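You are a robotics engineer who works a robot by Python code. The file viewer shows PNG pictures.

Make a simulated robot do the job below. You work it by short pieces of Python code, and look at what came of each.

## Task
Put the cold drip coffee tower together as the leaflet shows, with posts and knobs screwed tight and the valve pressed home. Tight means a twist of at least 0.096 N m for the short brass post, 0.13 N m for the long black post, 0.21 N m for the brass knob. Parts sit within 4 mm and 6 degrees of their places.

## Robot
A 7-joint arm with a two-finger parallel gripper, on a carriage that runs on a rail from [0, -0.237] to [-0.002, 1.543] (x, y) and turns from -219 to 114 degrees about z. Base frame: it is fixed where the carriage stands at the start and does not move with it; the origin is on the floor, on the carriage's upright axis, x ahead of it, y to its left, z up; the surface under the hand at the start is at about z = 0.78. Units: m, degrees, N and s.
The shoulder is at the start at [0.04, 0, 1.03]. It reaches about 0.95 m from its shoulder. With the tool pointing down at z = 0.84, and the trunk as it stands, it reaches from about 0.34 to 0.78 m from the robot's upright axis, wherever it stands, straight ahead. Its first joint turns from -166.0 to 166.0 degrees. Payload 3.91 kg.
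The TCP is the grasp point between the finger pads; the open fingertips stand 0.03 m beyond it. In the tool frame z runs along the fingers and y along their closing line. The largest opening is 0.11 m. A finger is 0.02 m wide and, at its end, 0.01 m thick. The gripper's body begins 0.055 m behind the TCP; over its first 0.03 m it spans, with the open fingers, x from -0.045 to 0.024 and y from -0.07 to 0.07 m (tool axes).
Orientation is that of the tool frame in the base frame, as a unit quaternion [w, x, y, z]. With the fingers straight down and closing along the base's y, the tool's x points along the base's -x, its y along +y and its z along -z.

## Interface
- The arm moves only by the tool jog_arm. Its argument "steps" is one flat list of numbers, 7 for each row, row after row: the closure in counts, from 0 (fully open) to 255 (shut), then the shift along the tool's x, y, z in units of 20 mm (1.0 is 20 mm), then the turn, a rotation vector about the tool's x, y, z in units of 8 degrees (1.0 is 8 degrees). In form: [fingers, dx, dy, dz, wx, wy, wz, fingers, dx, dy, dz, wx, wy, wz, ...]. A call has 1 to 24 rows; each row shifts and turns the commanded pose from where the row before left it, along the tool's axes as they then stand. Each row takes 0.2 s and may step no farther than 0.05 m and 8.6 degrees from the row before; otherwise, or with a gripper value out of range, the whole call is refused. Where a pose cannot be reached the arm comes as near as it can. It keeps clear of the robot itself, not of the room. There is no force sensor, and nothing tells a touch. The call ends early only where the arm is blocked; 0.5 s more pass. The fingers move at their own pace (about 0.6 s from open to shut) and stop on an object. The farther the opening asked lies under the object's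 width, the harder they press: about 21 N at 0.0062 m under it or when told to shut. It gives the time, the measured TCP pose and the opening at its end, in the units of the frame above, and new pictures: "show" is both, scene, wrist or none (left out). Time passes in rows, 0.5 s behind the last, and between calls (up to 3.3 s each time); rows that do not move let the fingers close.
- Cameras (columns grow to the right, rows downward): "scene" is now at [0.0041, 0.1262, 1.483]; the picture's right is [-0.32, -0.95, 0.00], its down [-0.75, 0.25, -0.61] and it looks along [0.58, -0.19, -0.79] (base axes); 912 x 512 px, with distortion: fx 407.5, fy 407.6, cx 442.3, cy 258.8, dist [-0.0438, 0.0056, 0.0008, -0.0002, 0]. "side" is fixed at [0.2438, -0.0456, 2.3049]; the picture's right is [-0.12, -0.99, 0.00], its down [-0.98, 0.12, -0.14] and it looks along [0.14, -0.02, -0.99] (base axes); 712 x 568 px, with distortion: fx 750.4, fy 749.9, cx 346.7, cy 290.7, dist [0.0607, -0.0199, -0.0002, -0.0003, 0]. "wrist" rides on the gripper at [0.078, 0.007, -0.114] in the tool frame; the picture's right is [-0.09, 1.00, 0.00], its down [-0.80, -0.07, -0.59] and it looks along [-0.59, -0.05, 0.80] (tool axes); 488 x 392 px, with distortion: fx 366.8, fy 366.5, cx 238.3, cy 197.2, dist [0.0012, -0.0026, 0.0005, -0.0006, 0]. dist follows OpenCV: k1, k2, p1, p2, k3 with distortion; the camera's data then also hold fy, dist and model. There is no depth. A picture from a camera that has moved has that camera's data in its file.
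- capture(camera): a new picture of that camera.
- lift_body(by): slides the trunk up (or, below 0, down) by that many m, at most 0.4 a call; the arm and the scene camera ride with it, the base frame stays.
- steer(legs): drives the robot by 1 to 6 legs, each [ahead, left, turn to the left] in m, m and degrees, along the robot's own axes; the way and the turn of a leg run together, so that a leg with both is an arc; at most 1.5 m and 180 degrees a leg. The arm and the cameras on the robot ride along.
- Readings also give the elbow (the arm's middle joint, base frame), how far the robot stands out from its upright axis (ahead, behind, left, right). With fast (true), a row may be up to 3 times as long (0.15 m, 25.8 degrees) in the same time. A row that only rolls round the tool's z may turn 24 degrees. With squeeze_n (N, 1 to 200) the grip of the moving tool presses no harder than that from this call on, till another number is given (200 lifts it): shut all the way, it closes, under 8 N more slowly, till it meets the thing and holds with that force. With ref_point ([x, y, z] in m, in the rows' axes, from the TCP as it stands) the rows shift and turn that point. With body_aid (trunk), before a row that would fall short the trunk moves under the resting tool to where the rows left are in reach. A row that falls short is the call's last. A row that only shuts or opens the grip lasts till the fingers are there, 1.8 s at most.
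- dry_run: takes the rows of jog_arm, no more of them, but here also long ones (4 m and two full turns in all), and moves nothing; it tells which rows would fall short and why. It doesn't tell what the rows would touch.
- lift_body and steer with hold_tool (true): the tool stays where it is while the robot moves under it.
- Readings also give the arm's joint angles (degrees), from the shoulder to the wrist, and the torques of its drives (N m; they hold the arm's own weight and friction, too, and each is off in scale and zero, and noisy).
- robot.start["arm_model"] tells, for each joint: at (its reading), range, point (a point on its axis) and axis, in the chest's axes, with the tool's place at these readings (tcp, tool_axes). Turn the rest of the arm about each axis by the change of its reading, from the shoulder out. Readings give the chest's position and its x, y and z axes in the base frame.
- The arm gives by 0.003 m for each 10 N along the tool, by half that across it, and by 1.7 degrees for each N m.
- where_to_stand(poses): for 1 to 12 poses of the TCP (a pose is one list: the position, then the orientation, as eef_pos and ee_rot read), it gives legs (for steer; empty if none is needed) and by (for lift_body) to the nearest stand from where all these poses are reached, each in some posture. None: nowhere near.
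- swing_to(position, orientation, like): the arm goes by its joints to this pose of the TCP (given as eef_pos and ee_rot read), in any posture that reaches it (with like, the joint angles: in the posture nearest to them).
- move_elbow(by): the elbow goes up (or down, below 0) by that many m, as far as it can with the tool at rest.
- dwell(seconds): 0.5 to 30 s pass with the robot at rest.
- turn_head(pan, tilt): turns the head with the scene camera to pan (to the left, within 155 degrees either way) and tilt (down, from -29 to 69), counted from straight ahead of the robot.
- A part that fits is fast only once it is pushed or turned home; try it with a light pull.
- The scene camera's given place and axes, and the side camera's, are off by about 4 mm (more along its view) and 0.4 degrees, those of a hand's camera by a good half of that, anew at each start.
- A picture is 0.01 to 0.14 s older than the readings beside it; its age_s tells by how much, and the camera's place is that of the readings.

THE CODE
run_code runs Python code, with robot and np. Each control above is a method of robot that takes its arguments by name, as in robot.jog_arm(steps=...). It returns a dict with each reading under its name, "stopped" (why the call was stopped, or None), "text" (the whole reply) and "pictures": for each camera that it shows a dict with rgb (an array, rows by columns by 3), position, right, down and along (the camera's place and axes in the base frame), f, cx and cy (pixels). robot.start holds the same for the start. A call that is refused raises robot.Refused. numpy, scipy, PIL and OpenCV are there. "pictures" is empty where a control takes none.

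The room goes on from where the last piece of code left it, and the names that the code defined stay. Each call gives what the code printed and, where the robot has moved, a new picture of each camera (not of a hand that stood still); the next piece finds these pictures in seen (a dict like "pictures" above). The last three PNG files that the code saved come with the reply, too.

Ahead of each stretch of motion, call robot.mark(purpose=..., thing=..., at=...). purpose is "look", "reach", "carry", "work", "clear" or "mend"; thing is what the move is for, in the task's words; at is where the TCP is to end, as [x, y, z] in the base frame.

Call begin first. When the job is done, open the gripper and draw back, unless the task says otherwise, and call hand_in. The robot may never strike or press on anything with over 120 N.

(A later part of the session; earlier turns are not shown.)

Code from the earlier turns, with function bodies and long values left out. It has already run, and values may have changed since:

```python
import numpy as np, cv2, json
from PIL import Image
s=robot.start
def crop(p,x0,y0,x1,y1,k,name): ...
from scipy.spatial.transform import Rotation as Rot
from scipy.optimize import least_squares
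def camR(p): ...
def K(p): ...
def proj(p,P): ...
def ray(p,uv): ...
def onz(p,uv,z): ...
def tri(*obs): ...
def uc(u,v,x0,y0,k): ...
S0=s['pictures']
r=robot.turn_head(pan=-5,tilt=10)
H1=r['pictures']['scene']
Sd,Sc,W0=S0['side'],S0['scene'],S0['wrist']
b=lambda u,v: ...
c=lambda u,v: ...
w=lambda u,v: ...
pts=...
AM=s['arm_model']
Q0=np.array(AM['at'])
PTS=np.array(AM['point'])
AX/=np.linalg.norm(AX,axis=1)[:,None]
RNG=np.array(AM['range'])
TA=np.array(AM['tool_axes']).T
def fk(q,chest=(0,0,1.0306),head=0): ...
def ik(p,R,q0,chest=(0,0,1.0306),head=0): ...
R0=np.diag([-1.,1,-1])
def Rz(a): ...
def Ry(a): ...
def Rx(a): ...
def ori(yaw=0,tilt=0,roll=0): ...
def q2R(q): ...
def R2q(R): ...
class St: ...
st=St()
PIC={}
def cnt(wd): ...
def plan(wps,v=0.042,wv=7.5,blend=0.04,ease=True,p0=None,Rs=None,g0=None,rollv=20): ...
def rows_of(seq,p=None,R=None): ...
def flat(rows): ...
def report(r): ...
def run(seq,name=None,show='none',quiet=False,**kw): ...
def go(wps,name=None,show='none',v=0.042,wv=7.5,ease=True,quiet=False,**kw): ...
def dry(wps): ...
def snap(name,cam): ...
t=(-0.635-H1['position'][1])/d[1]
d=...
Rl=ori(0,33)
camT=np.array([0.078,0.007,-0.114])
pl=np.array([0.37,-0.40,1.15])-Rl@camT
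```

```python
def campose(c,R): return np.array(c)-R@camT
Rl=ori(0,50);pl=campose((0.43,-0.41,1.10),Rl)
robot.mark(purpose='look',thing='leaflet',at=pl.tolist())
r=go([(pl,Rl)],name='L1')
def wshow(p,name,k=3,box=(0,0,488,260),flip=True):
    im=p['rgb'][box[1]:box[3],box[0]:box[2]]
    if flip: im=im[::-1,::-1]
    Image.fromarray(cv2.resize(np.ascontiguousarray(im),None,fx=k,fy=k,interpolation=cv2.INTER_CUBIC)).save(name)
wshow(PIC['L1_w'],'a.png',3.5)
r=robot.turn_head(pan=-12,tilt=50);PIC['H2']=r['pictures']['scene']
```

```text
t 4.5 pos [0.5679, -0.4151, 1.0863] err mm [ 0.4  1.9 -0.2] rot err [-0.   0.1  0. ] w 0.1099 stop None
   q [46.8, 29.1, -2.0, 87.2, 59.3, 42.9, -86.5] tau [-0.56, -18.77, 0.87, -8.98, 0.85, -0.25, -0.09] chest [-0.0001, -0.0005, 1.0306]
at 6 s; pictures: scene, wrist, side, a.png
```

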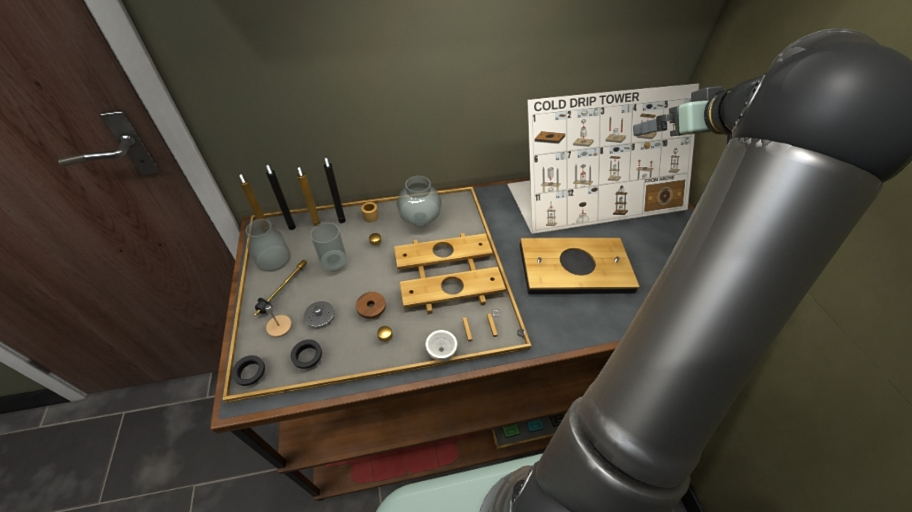

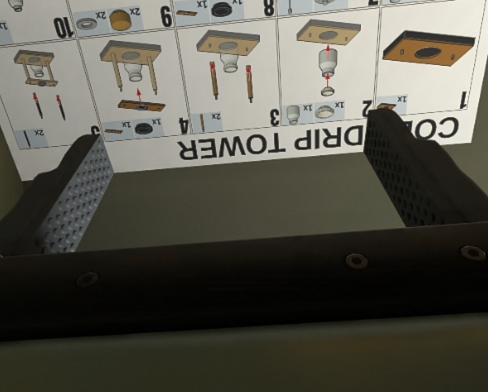

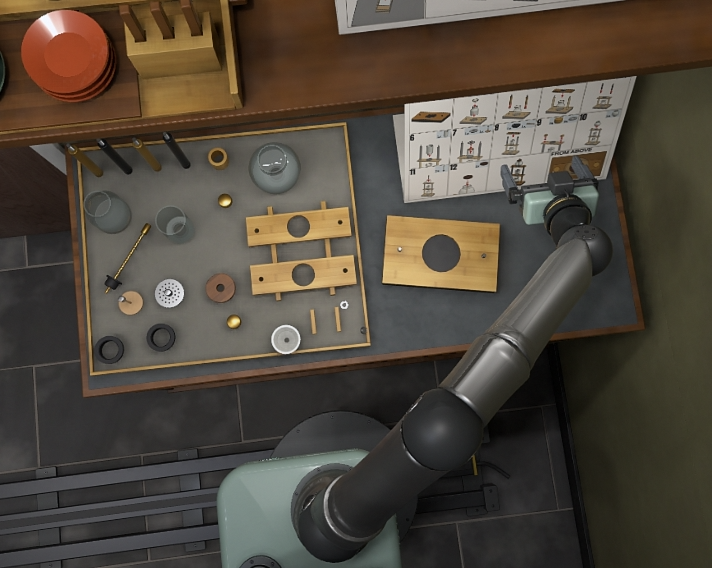

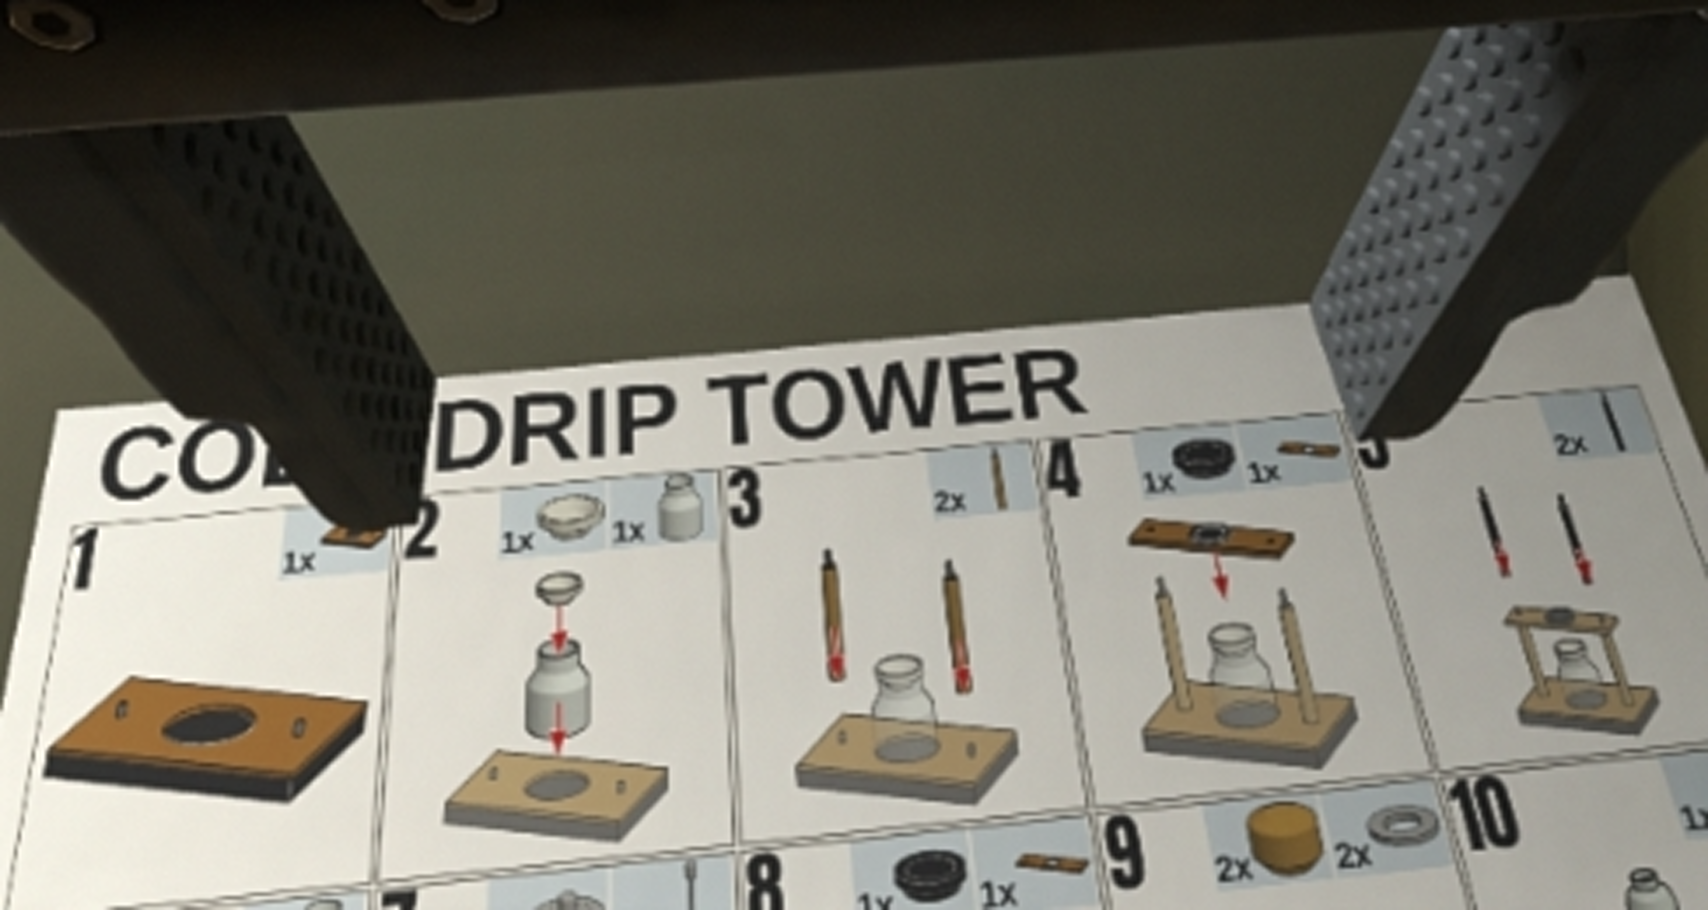

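```python
Rl=ori(-3,22);pl=campose((0.44,-0.39,1.07),Rl)
robot.mark(purpose='look',thing='leaflet',at=pl.tolist())
r=go([(pl,Rl)],name='L2')
wshow(PIC['L2_w'],'a.png',3.5)
```

```text
t 7.5 pos [0.5548, -0.4007, 0.9938] err mm [0.3 2.3 0.3] rot err [ 0.03  0.21 -0.15] w 0.1099 stop None
   q [31.4, 37.0, -16.6, 81.0, 31.7, 50.0, -58.0] tau [-0.44, -19.95, -1.52, -8.9, 0.32, -0.17, -0.03] chest [0.0001, -0.0007, 1.0306]
at 7 s; pictures: scene, wrist, side, a.png
```

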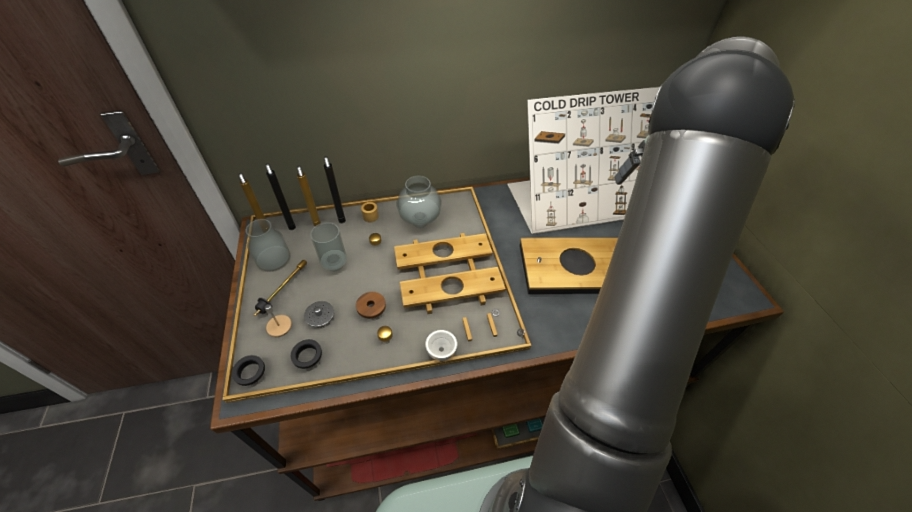

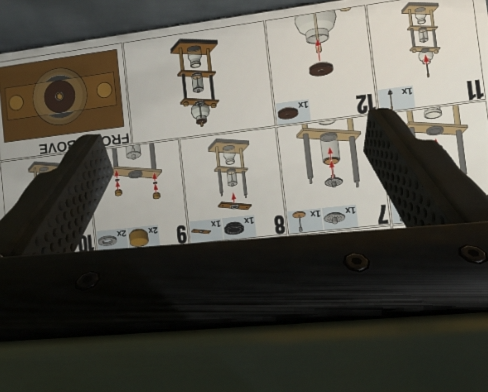

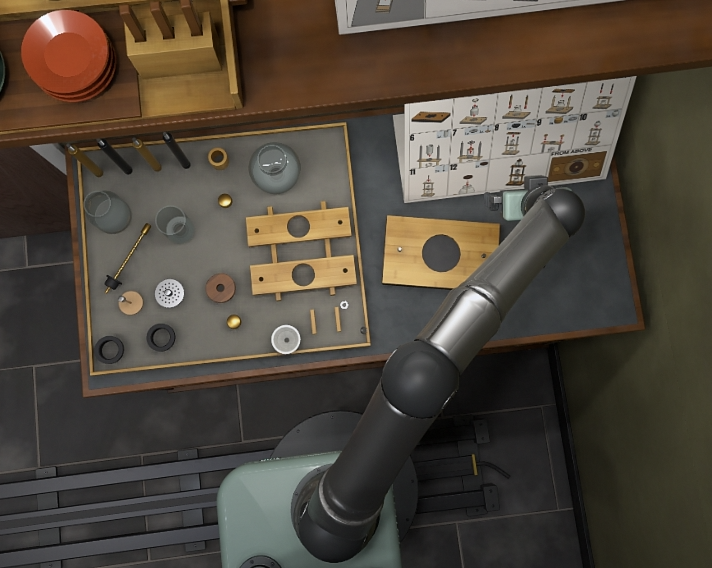

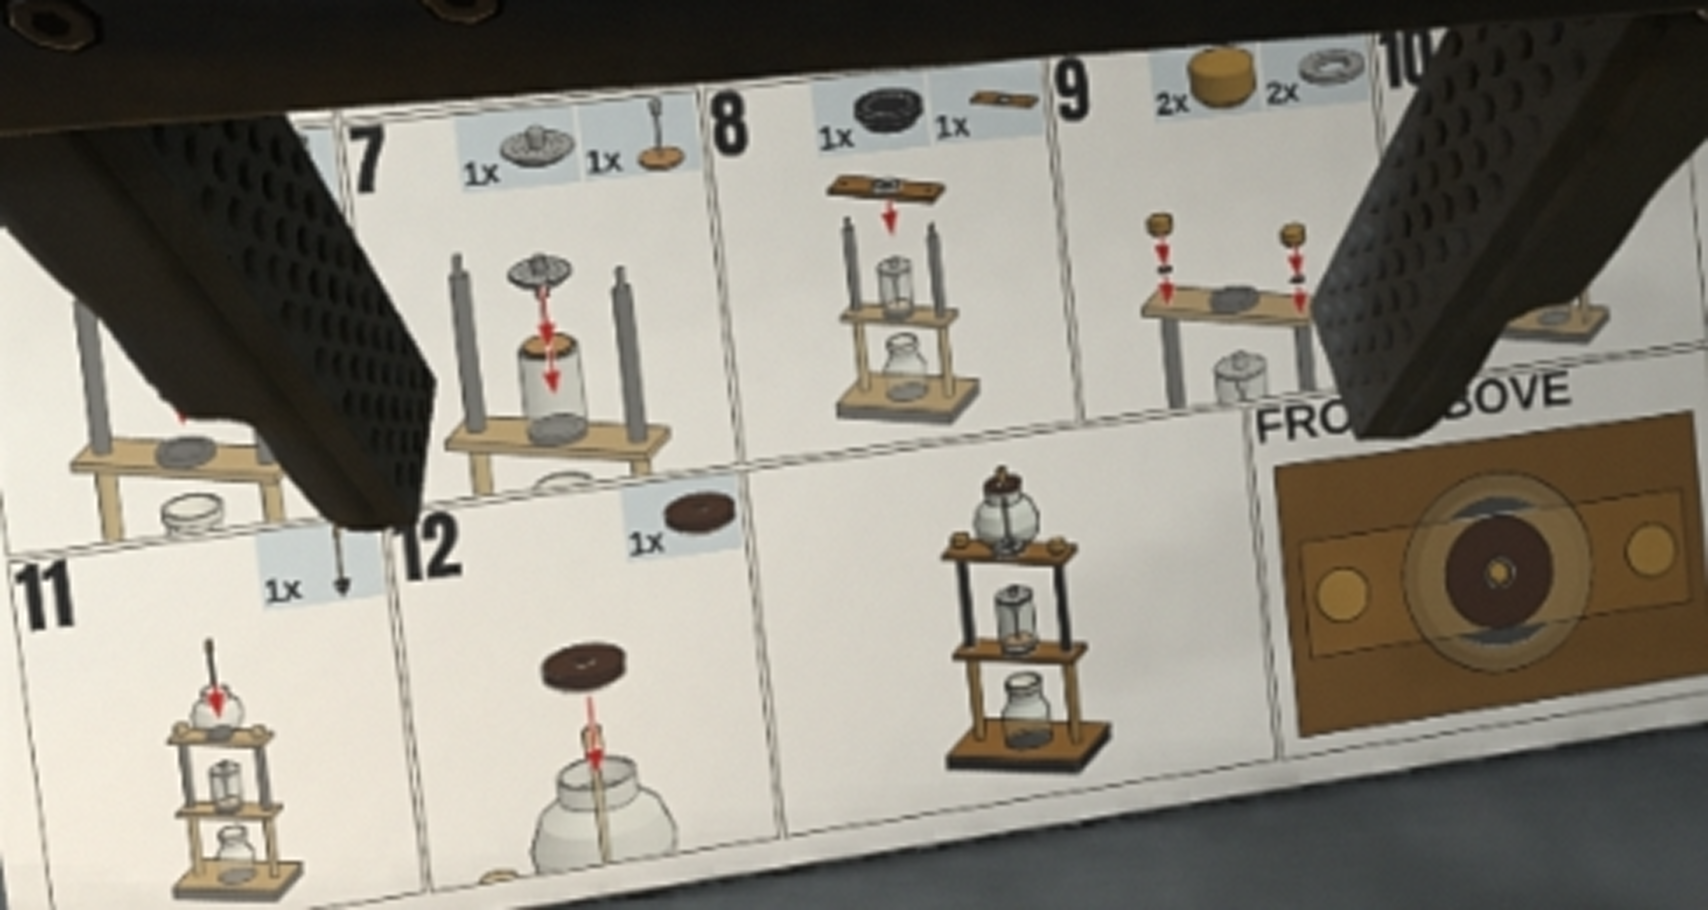

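```python
Rl=ori(0,0);pl=np.array([0.48,-0.262,0.97])
robot.mark(purpose='reach',thing='carafe',at=[0.672,0.385,0.885])
r=go([(pl,Rl)],name='B1')
wshow(PIC['B1_w'],'a.png',3,flip=False)
crop(PIC['H2'],380,200,660,380,5,'b.png')
```

```text
t 8.8 pos [0.4795, -0.2605, 0.9708] err mm [-0.5  1.5  0.8] rot err [ 0.23 -0.23  0.  ] w 0.1099 stop None
   q [11.2, 27.4, -25.3, 100.7, 14.2, 55.0, -42.2] tau [0.56, -15.73, -1.18, -7.78, 0.15, 0.01, -0.1] chest [-0.0001, -0.0007, 1.0307]
at 9 s; pictures: scene, wrist, side, a.png, b.png
```

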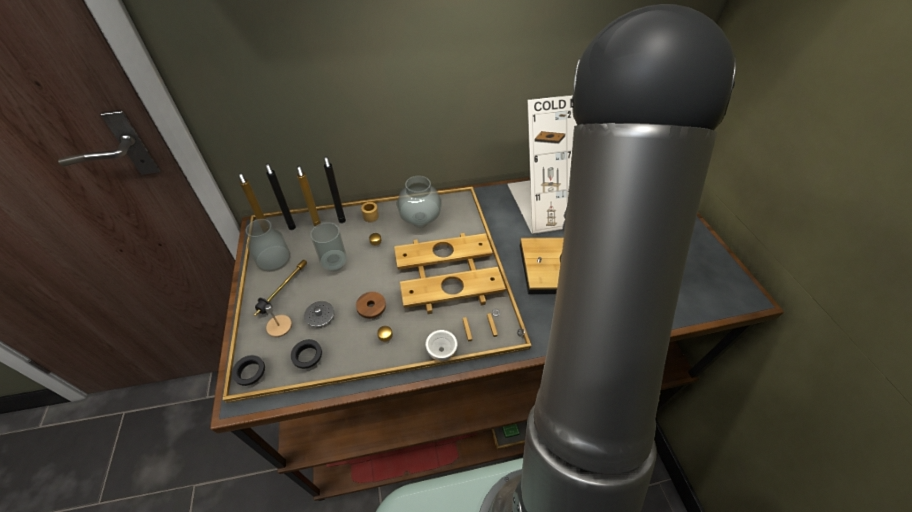

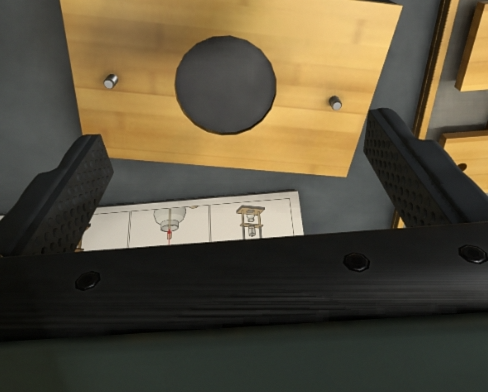

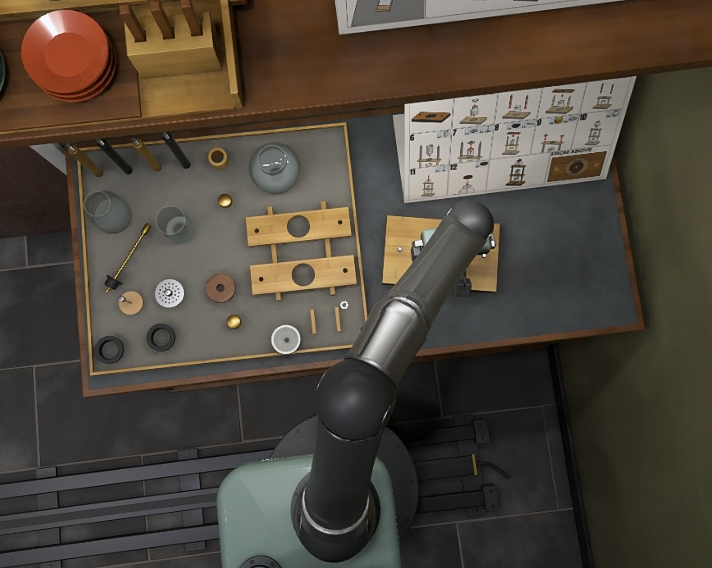

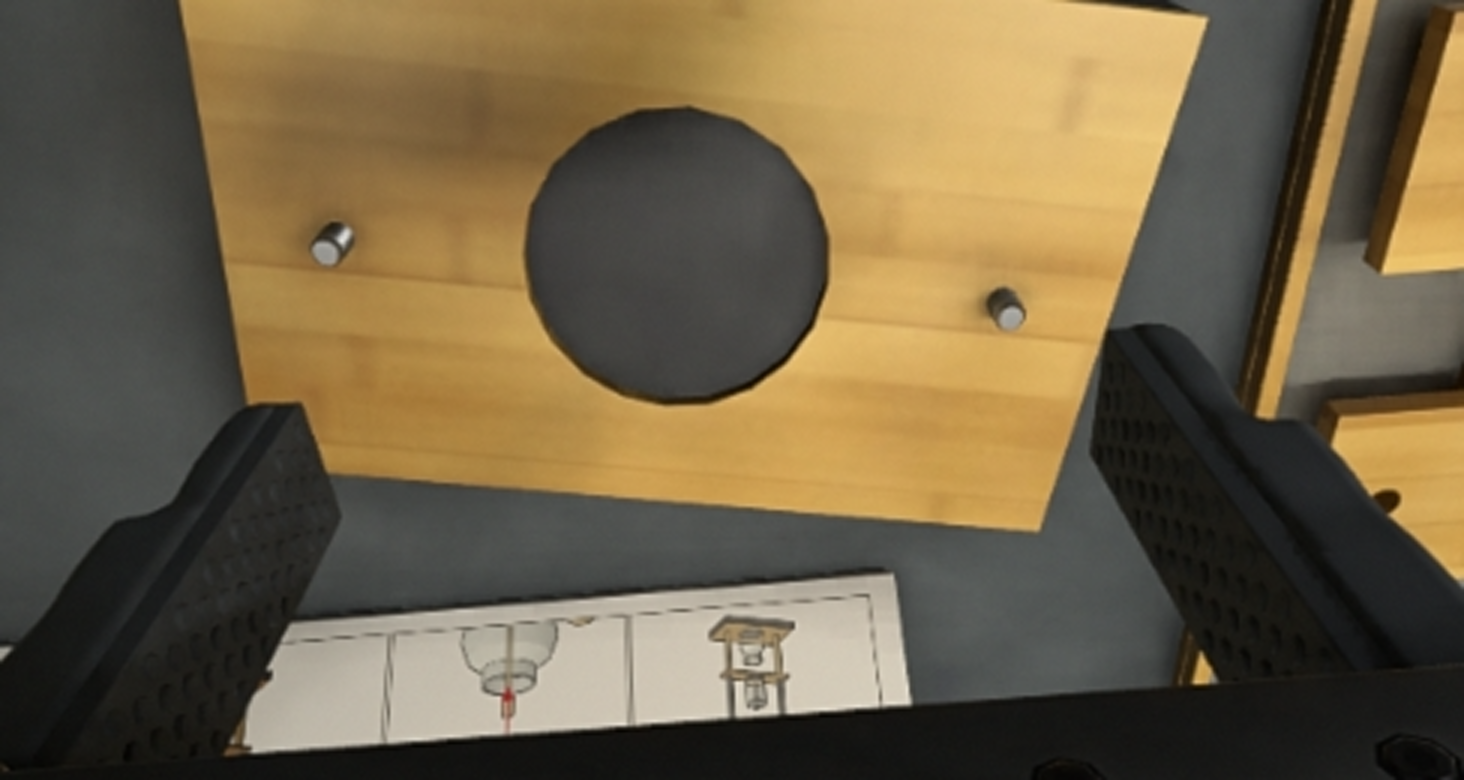

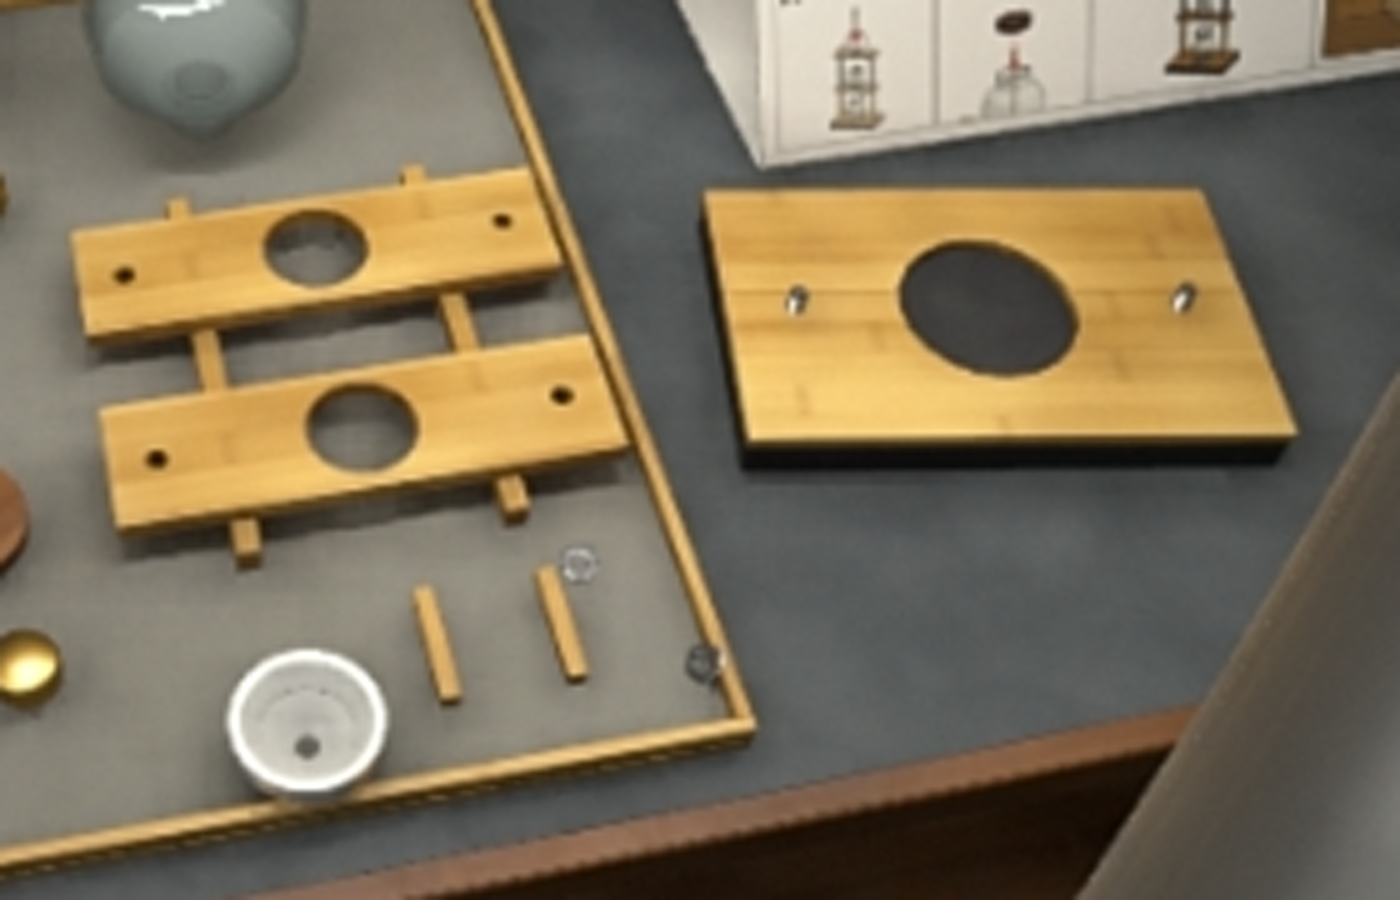

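```python
PIC['S1']=seen['side']
for n,p in (('W0',W0),): p['tcp']=np.array(s['eef_pos']);p['Rt']=q2R(s['ee_rot']);PIC[n]=p
PIC['Sd']=Sd;PIC['Sc']=Sc
crop(PIC['S1'],200,190,380,360,7,'a.png')
crop(PIC['H2'],220,145,500,405,5,'b.png')
```

```text
at 9 s; pictures: a.png, b.png
```

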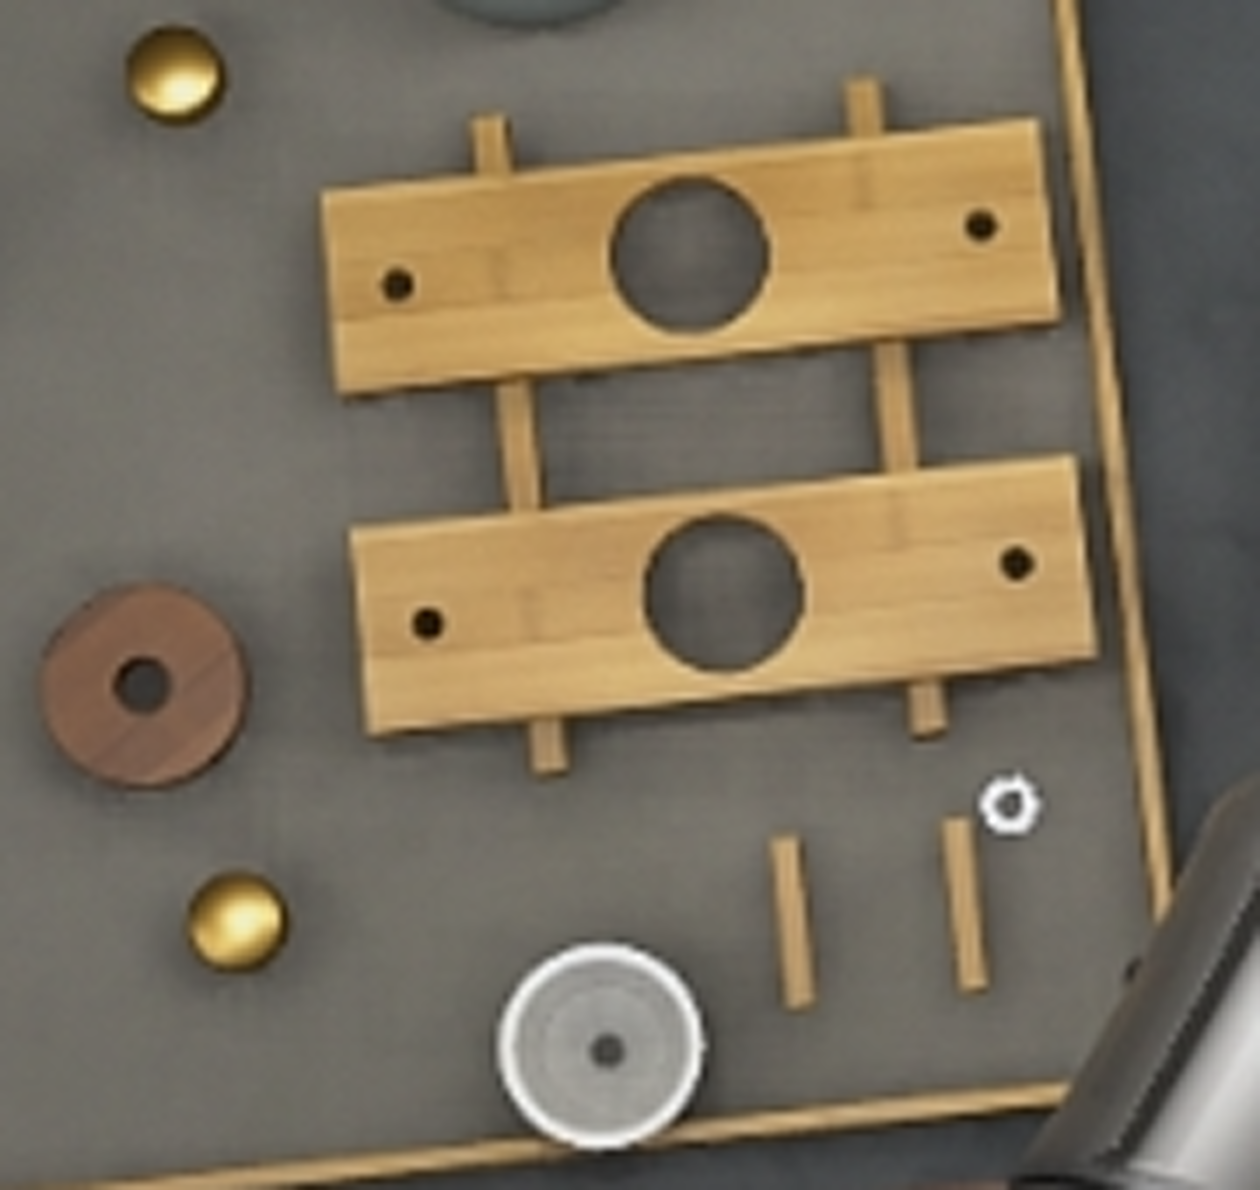

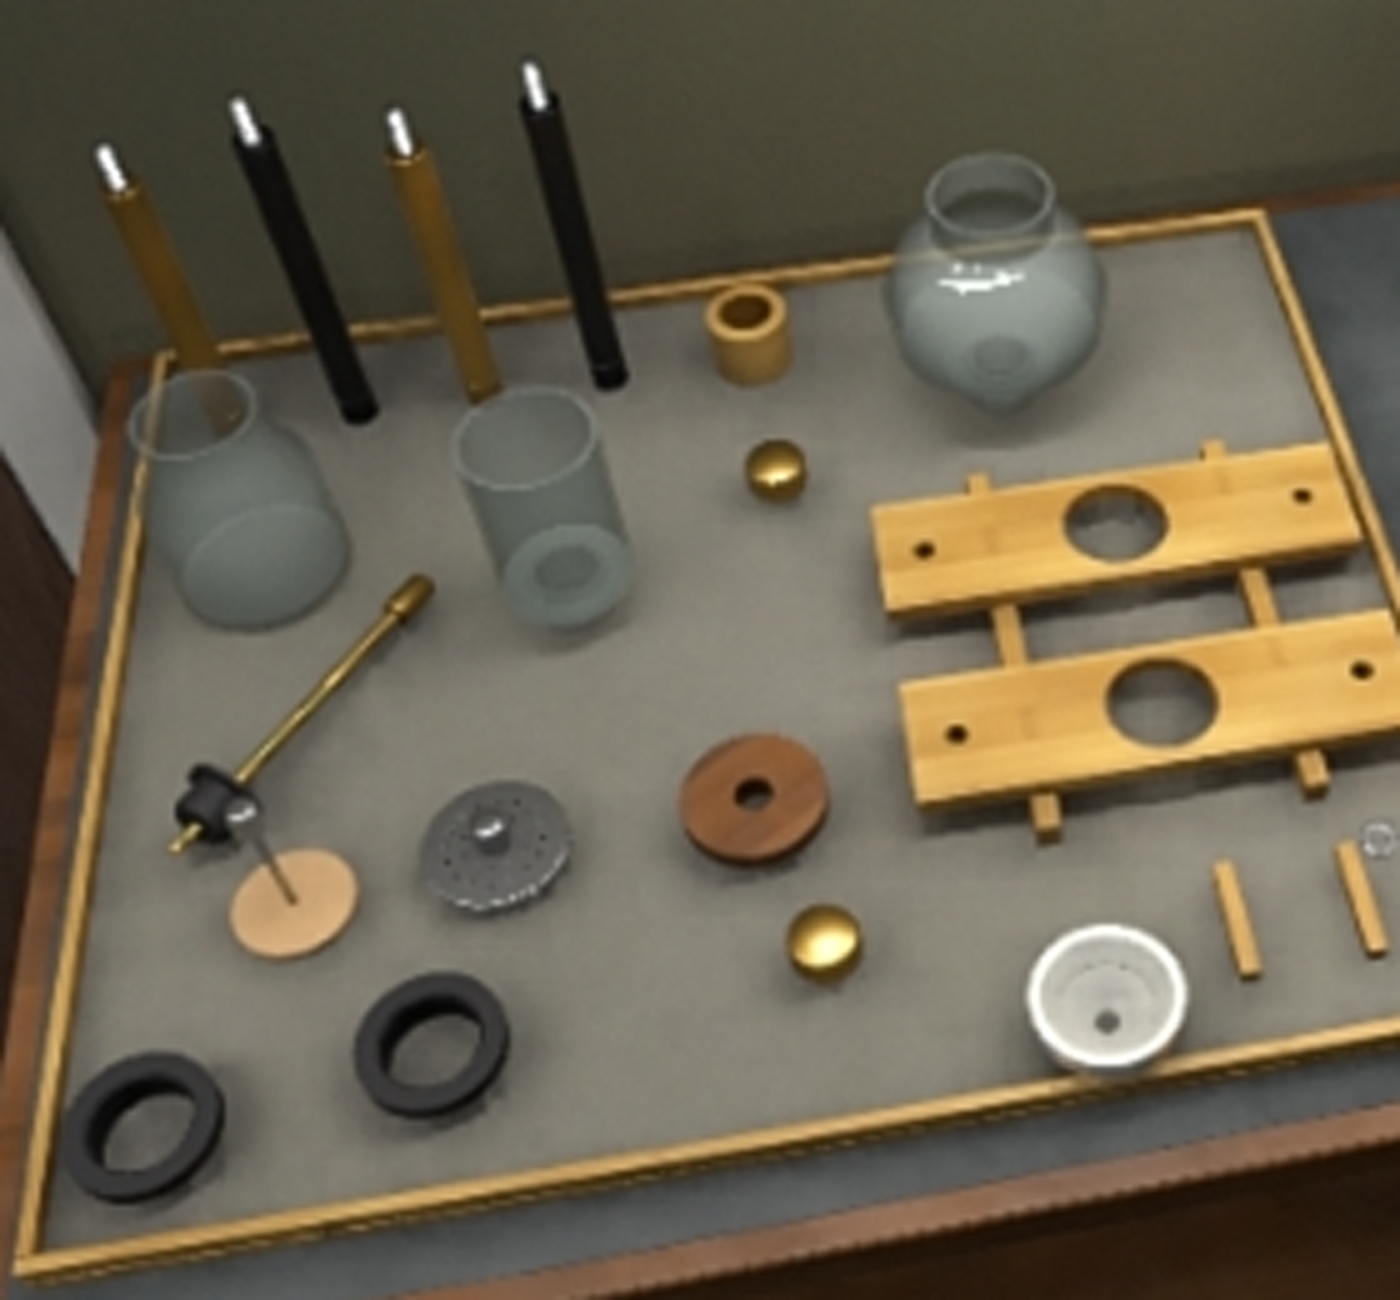

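```python
OBS=[]
def add(pic,fr,**k):
    for n,uv in k.items(): OBS.append((pic,n,uc(*uv,*fr)))
add('Sd',(200,190,7),fL=(398,285),fR=(981,225),nL=(428,623),nR=(1016,563),f1=(321,193),f2=(1039,118),f3=(1060,319),f4=(340,394),n1=(350,530),n2=(1076,454),n3=(1097,657),n4=(370,735),lid=(142,684),wash=(1010,804),funh=(607,1051),fun=(601,1046),fC=(690,255),nC=(724,593))
add('Sd',(360,190,5),sL=(199,293),sR=(622,325),c1=(136,127),c2=(701,170),c3=(682,509),c4=(111,465),lBL=(220,65))
add('Sd',(60,110,4),p1=(40,147),p2=(160,125),p3=(301,121),p4=(423,99),cup=(630,187),glo=(849,198),car=(150,375),cyl=(443,441),r1=(197,958),r2=(404,909),fil=(284,772),t1=(1146,49),t2=(121,1062),t3=(1242,941))
add('H2',(220,145,5),p1=(106,150),p2=(238,103),p3=(394,113),p4=(530,66),cup=(746,311),glo=(990,194),car=(192,415),cyl=(526,439),r1=(146,1125),r2=(432,1043),fil=(294,903),t1=(1265,208),t2=(15,1270),lid=(754,793),fun=(1107,996),funh=(1107,1022))
add('H2',(380,200,5),c1=(705,190),c2=(1201,189),c3=(1298,434),c4=(749,438),lBL=(762,165),fL=(124,274),fR=(502,220),nL=(156,458),nR=(562,395),f1=(71,233),f2=(527,168),f3=(562,262),f4=(87,336),n1=(99,410),n2=(589,334),n3=(629,441),n4=(117,529),t3=(756,724),wash=(578,564),fC=(316,248),nC=(362,426))
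add('Sc',(180,130,4),p1=(44,163),p2=(156,117),p3=(289,116),p4=(398,68),cup=(601,258),glo=(790,146),car=(142,380),cyl=(426,375),fR=(1063,369),fL=(763,438),nR=(1121,503),nL=(801,583),lid=(641,646),fil=(270,770),r1=(162,962),r2=(395,871),wash=(1146,634),fun=(939,779),funh=(941,799),f1=(716,408),n1=(751,548),fC=(915,403),nC=(964,542))
add('W0',(0,0,3),cup=(967,598),glo=(711,665),cyl=(1310,369),fR=(385,304),fL=(817,269),nR=(310,24),sL=(19,151),c1=(157,330),lBL=(108,378),f1=(869,337),f4=(869,186),f3=(316,236),f2=(357,377),n1=(870,70),n2=(280,122),t1=(433,691))
add('B1_w',(0,0,3),sR=(327,251),sL=(1010,316),c4=(1207,17),c1=(1040,532),lBL=(894,573),n2=(1381,274),fR=(1386,500))
def kind(p): return {568:'side',512:'scene',392:'wrist'}[p['rgb'].shape[0]]
CAL={k:np.zeros(6) for k in('side','scene','wrist')}
def cor(p,cal=None,extra=None):
    e=(cal or CAL)[kind(p)].copy()
    if extra is not None: e=e+extra
    R=camR(p);q=dict(p)
    q['position']=np.asarray(p['position'])+R.T@e[:3]*1e-3
    R2=Rot.from_rotvec(np.radians(e[3:])).as_matrix()@R
    q['right'],q['down'],q['along']=R2;return q
def C(n): return cor(PIC[n])
SIG={'side':[3,3,6,.3,.3,.3],'scene':[3,3,6,.3,.3,.3],'wrist':[1.5,1.5,3,.2,.2,.2]}
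def ba(verbose=True):
    global PT
    names=sorted({o[1] for o in OBS});names=[n for n in names if sum(o[1]==n for o in OBS)>=2]
    obs=[o for o in OBS if o[1] in names];pics=sorted({o[0] for o in obs});mv=[p for p in pics if kind(PIC[p])!='side']
    X0=np.array([tri(*[(C(o[0]),o[2]) for o in obs if o[1]==n])[0] for n in names])
    ks=list(CAL);idx={p:[i for i,o in enumerate(obs) if o[0]==p] for p in pics};ni=np.array([names.index(o[1]) for o in obs]);UV=np.array([o[2] for o in obs])
    def f(x):
        cal={k:x[6*i:6*i+6] for i,k in enumerate(ks)};E=x[18:18+6*len(mv)].reshape(-1,6);X=x[18+6*len(mv):].reshape(-1,3)*1e-3
        res=np.zeros((len(obs),2))
        for p in pics: res[idx[p]]=proj(cor(PIC[p],cal,E[mv.index(p)] if p in mv else None),X[ni[idx[p]]])-UV[idx[p]]
        return np.r_[res.ravel()/0.35,np.concatenate([cal[k]/SIG[k] for k in ks]),(E/[.4,.4,.4,.06,.06,.06]).ravel()]
    x0=np.r_[np.concatenate([CAL[k] for k in ks]),np.zeros(6*len(mv)),X0.ravel()*1e3]
    r=least_squares(f,x0,loss='soft_l1',f_scale=2)
    for i,k in enumerate(ks): CAL[k]=r.x[6*i:6*i+6]
    cov=np.linalg.inv(r.jac.T@r.jac);sd=np.sqrt(np.diag(cov))
    PT=dict(zip(names,r.x[18+6*len(mv):].reshape(-1,3)*1e-3));res=r.fun[:2*len(obs)].reshape(-1,2)*.35
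    for i,k in enumerate(ks): print(k,CAL[k].round(2),'+-',sd[6*i:6*i+6].round(2))
    print('rms',res.std().round(2),[(o[0],o[1],e.round(1).tolist()) for o,e in zip(obs,res) if np.abs(e).max()>0.9])
    if verbose: print('; '.join(f'{n} {PT[n]}' for n in names))
ba()
```

```text
side [-1.19  2.31  0.61  0.27 -0.11  0.13] +- [2.64 2.99 3.2  0.13 0.11 0.13]
scene [ 2.27 -1.24  0.43  0.06  0.24  0.21] +- [2.08 2.21 2.63 0.16 0.15 0.15]
wrist [ 0.22  0.29  1.19  0.01 -0.1  -0.48] +- [1.39 1.4  2.56 0.16 0.14 0.13]
rms 0.15 [('Sd', 'cyl', [0.0, 1.0])]
c1 [ 0.594  -0.1706  0.8087]; c2 [ 0.5499 -0.3969  0.8067]; c3 [ 0.4125 -0.3694  0.8078]; c4 [ 0.4577 -0.144   0.8074]; car [0.6605 0.386  0.8904]; cup [0.7514 0.1583 0.8221]; cyl [0.6082 0.2482 0.9001]; f1 [0.6214 0.1153 0.8141]; f2 [ 0.6195 -0.0942  0.8132]; f3 [ 0.5607 -0.093   0.8139]; f4 [0.5621 0.1159 0.8133]; fC [0.5907 0.011  0.8142]; fL [0.5911 0.0955 0.8156]; fR [ 0.5891 -0.0737  0.8147]; fil [0.476  0.363  0.7981]; fun [0.3658 0.0608 0.8114]; funh [0.3659 0.0608 0.7912]; glo [0.7032 0.0434 0.9133]; lBL [ 0.6203 -0.2112  0.7884]; lid [0.485  0.1808 0.807 ]; n1 [0.5224 0.1166 0.8132]; n2 [ 0.5198 -0.0929  0.8144]; n3 [ 0.4599 -0.092   0.8171]; n4 [0.4619 0.1172 0.8141]; nC [0.491  0.0121 0.8149]; nL [0.492  0.0972 0.8149]; nR [ 0.4901 -0.0725  0.8146]; p1 [0.7523 0.4058 0.9606]; p2 [0.7515 0.3468 0.9747]; p3 [0.7524 0.2875 0.9591]; p4 [0.7507 0.2277 0.9751]; r1 [0.3872 0.41   0.8048]; r2 [0.3994 0.3073 0.806 ]; sL [ 0.5198 -0.1867  0.8193]; sR [ 0.4893 -0.355   0.8122]; t1 [ 0.8037 -0.1118  0.7977]; t2 [0.3407 0.45   0.8046]; t3 [ 0.3356 -0.1053  0.8005]; wash [ 0.4237 -0.0628  0.7907]
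at 9 s; pictures: none, as the robot has not moved
```

```python
def sync(r=None):
    r=r or st.last; st.p=np.array(r['eef_pos'],float); st.R=q2R(r['ee_rot'])
def drive(y,**kw):
    x0,y0,h=st.last['robot x, y, heading']
    r=robot.steer(legs=[[0,float(y-y0),0]],**kw);st.last=r;sync(r);print('drive',r['robot x, y, heading'],r['chest position'],r['chest axes'][0],r['eef_pos'],r['stopped']);return r
def tool2w(p,X): return p['tcp']+np.asarray(X)@p['Rt'].T
p=C('B1_w')
print((proj(p,tool2w(p,[[.01,-.055,.03],[-.01,-.055,.03],[.01,.055,.03],[-.01,.055,.03]]))+.5)*3-.5)
robot.mark(purpose='reach',thing='carafe',at=[0.6605,0.386,0.902])
drive(0.15)
r=go([((0.56,0.10,1.0),ori(10),cnt(0.10)),((0.655,0.37,0.985),ori(15),cnt(0.085)),((0.6605,0.386,0.965),ori(15),cnt(0.085))],name='C1')
wshow(PIC['C1_w'],'a.png',3,flip=False)
```

```text
[[ 309.9761  404.1767]
 [ 350.899   522.0737]
 [1094.9172  334.3213]
 [1079.9796  461.3167]]
drive [-0.0007, 0.1481, 0.1] [-0.0001, 0.1514, 1.0308] [1.0, 0.0001, 0.0] [0.4799, -0.1106, 0.9709] None
t 13.8 pos [0.6603, 0.3867, 0.9644] err mm [-0.2  0.7 -0.6] rot err [0.11 0.01 0.06] w 0.0849 stop None
   q [-27.2, 49.6, -12.9, 60.0, 10.4, 71.5, 0.4] tau [-0.16, -23.14, -1.22, -8.71, 0.18, -0.18, -0.08] chest [0.0009, 0.1501, 1.0303]
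at 14 s; pictures: scene, wrist, side, a.png
```

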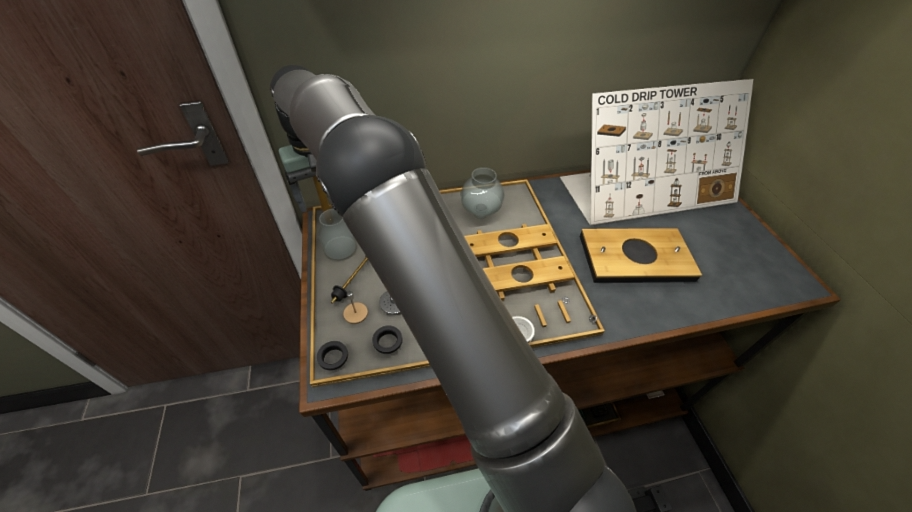

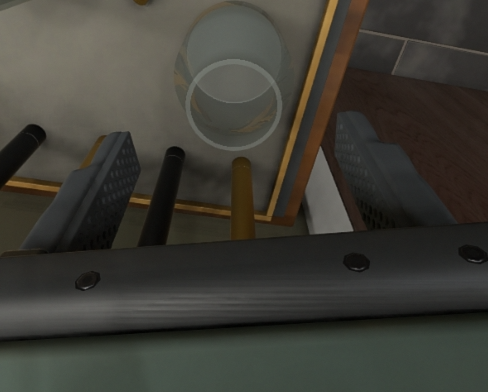

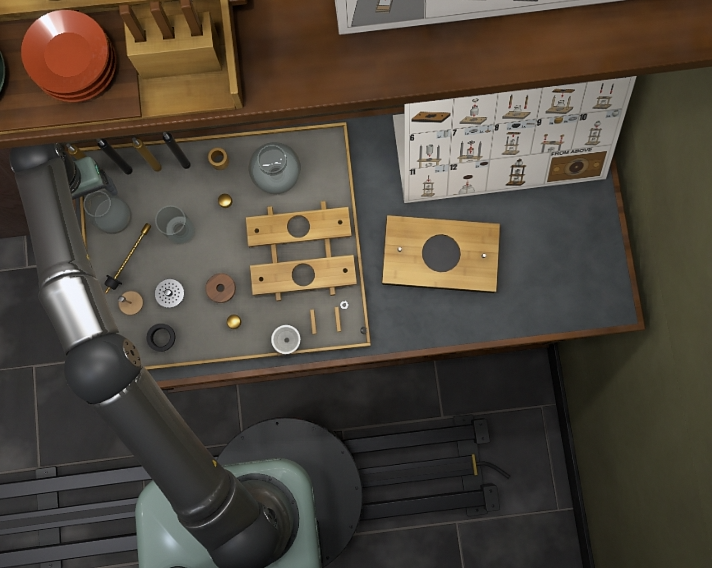

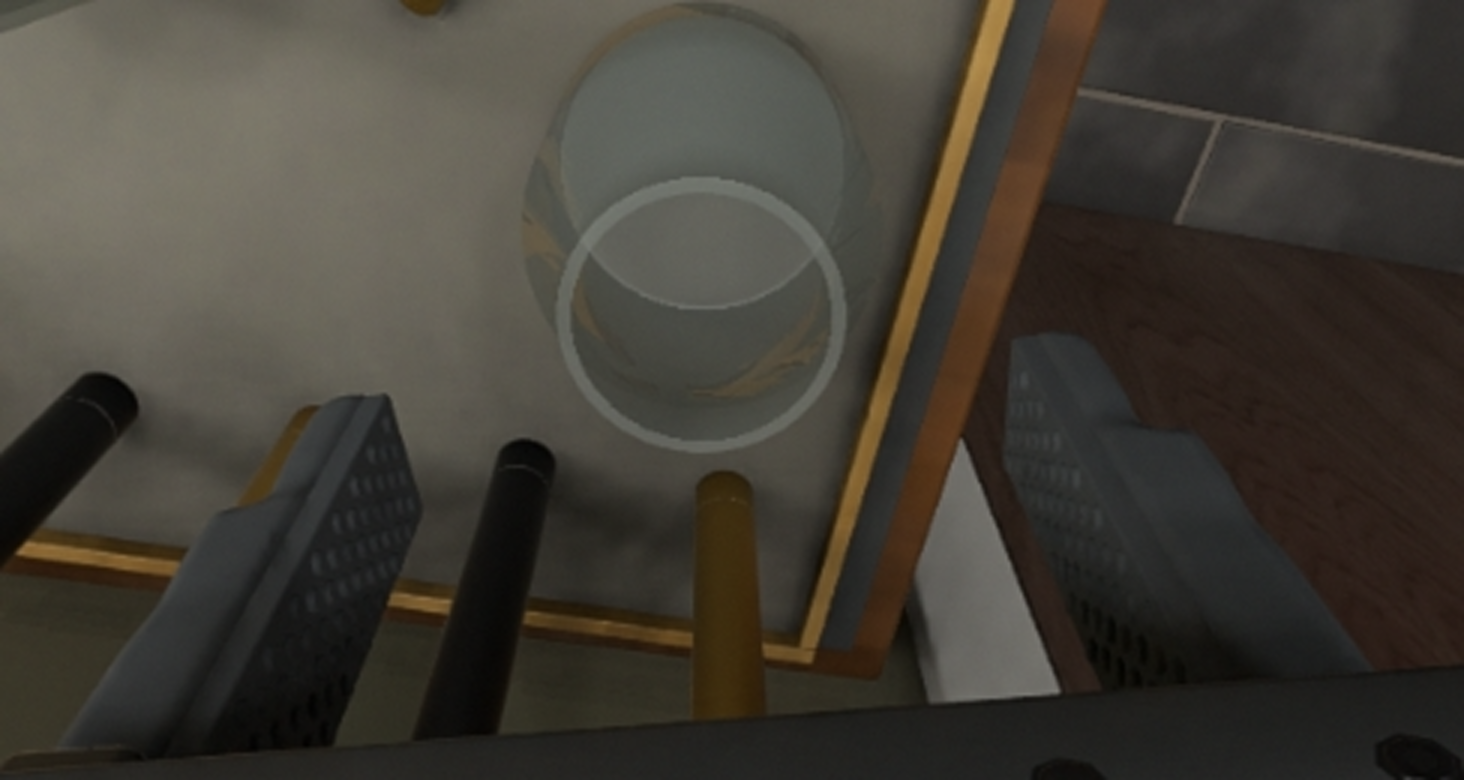

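```python
from scipy.ndimage import map_coordinates, gaussian_filter
def circ(c,r,n=72,ax=(0,0,1),a0=0,a1=360):
    ax=np.array(ax,float);ax/=np.linalg.norm(ax);u=np.array([1.,0,0])-ax*ax[0];u/=np.linalg.norm(u);v=np.cross(ax,u)
    t=np.radians(np.linspace(a0,a1,n,endpoint=(a1-a0)<360));return np.array(c)+r*(np.outer(np.cos(t),u)+np.outer(np.sin(t),v))
def seg(a,b,n=20): return np.linspace(a,b,n)
def edges(p,P,w=2.5,sign=0,ch=None):
    uv=proj(p,P);t=np.gradient(uv,axis=0);t/=np.linalg.norm(t,axis=1)[:,None]+1e-9;nn=np.c_[t[:,1],-t[:,0]]
    m=uv.mean(0)
    if np.mean(np.sum((uv-m)*nn,1))<-0.5: nn=-nn
    im=p['rgb'].astype(float)
    im=im if ch is None else (im@np.array(ch,float))[...,None]
    ss=np.arange(-w-.75,w+.751,.125);out=0
    for o in(-.7,0,.7):
        X=uv[:,None,:]+ss[None,:,None]*nn[:,None,:]+o*t[:,None,:]
        out=out+np.stack([map_coordinates(im[...,k],[X[...,1],X[...,0]],order=3,mode='nearest') for k in range(im.shape[2])],-1)/3
    g=out[:,10:]-out[:,:-10];sm=ss[5:-5]
    G=np.linalg.norm(g,axis=2) if sign==0 else sign*g.sum(2)
    j=G.argmax(1);pk=G.max(1);H,Wd=im.shape[:2]
    ok=(j>0)&(j<len(sm)-1)&(pk>max(3,0.25*np.median(pk)))&(uv[:,0]>1)&(uv[:,0]<Wd-2)&(uv[:,1]>1)&(uv[:,1]<H-2)
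    return uv+sm[j][:,None]*nn,nn,ok
def fit(model,x0,ws=(4,2,1.5),prior=None,verbose=True):
    """model(x)-> list of (pic, points, sign[,ch]); x in mm/deg"""
    x=np.array(x0,float)
    for w in ws:
        E=[edges(m[0],m[1],w,*m[2:]) for m in model(x)]
        def f(x):
            r=np.concatenate([np.sum((proj(m[0],m[1])-e[0])*e[1],1)[e[2]] for m,e in zip(model(x),E)])
            return r if prior is None else np.r_[r,(x-np.array(x0))/np.array(prior)*.3]
        r=least_squares(f,x,loss='cauchy',f_scale=.4);x=r.x
    if verbose: print('fit',x.round(2),'n',len(r.fun),'med',np.median(np.abs(r.fun)).round(2))
    return x
def over(p,curves,name,box=None,k=3,gain=1,flip=False,pad=15):
    if box is None:
        uv=np.concatenate([proj(p,np.reshape(c,(-1,3))) for c in curves]);H,Wd=p['rgb'].shape[:2]
        box=(int(max(0,uv[:,0].min()-pad)),int(max(0,uv[:,1].min()-pad)),int(min(Wd,uv[:,0].max()+pad)),int(min(H,uv[:,1].max()+pad)))
    im=cv2.resize(p['rgb'][box[1]:box[3],box[0]:box[2]],None,fx=k,fy=k,interpolation=cv2.INTER_CUBIC)
    if gain!=1: im=(255*(im/255.)**(1/gain)).astype(np.uint8)
    cols=[(255,0,0),(0,255,0),(0,160,255),(255,0,255),(255,255,0),(0,255,255)]
    for i,c in enumerate(curves):
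        for u in (proj(p,np.reshape(c,(-1,3)))-box[:2]+.5)*k-.5:
            if np.abs(u).max()<1e4: cv2.circle(im,(int(round(u[0])),int(round(u[1]))),1,cols[i%6],-1)
    if name: Image.fromarray(im).save(name);print(name,'box',box,'k',k)
    return im
def tile(ims,name):
    h=max(i.shape[0] for i in ims);Image.fromarray(np.concatenate([np.pad(i,((0,h-i.shape[0]),(0,6),(0,0))) for i in ims],1)).save(name)
mm=1e-3
pw=C('C1_w');ps=C('Sd');ph=C('H2')
xc=fit(lambda x:[(pw,circ(x[:3]*mm,x[3]*mm),-1),(pw,circ(x[:3]*mm,x[4]*mm),1),(ps,circ(x[:3]*mm,(x[3]+.5)*mm),-1),(ph,circ(x[:3]*mm,(x[3]+.5)*mm),-1)],[660.5,386,890.4,26.5,24])
xb=fit(lambda x:[(pw,circ([xc[0]*mm,xc[1]*mm,x[0]*mm],x[1]*mm),-1)],[792,36],ws=(5,3,2))
pb=C('B1_w');pc=C('C1_s')
xr=fit(lambda x:[(q,circ(x[:3]*mm,x[3]*mm),1,(1,0.3,-1)) for q in(pb,ps,ph,pc)],[503.5,-270.3,807.7,39])
tile([over(pw,[circ(xc[:3]*mm,xc[3]*mm),circ([xc[0]*mm,xc[1]*mm,xb[0]*mm],xb[1]*mm)],None,k=4),over(pb,[circ(xr[:3]*mm,xr[3]*mm)],None,k=5)],'a.png')
```

```text
fit [662.9  385.97 889.74  25.92  23.41] n 278 med 0.13
fit [795.12  35.39] n 69 med 0.13
fit [ 503.44 -269.49  808.12   38.59] n 288 med 0.13
at 14 s; pictures: a.png
```

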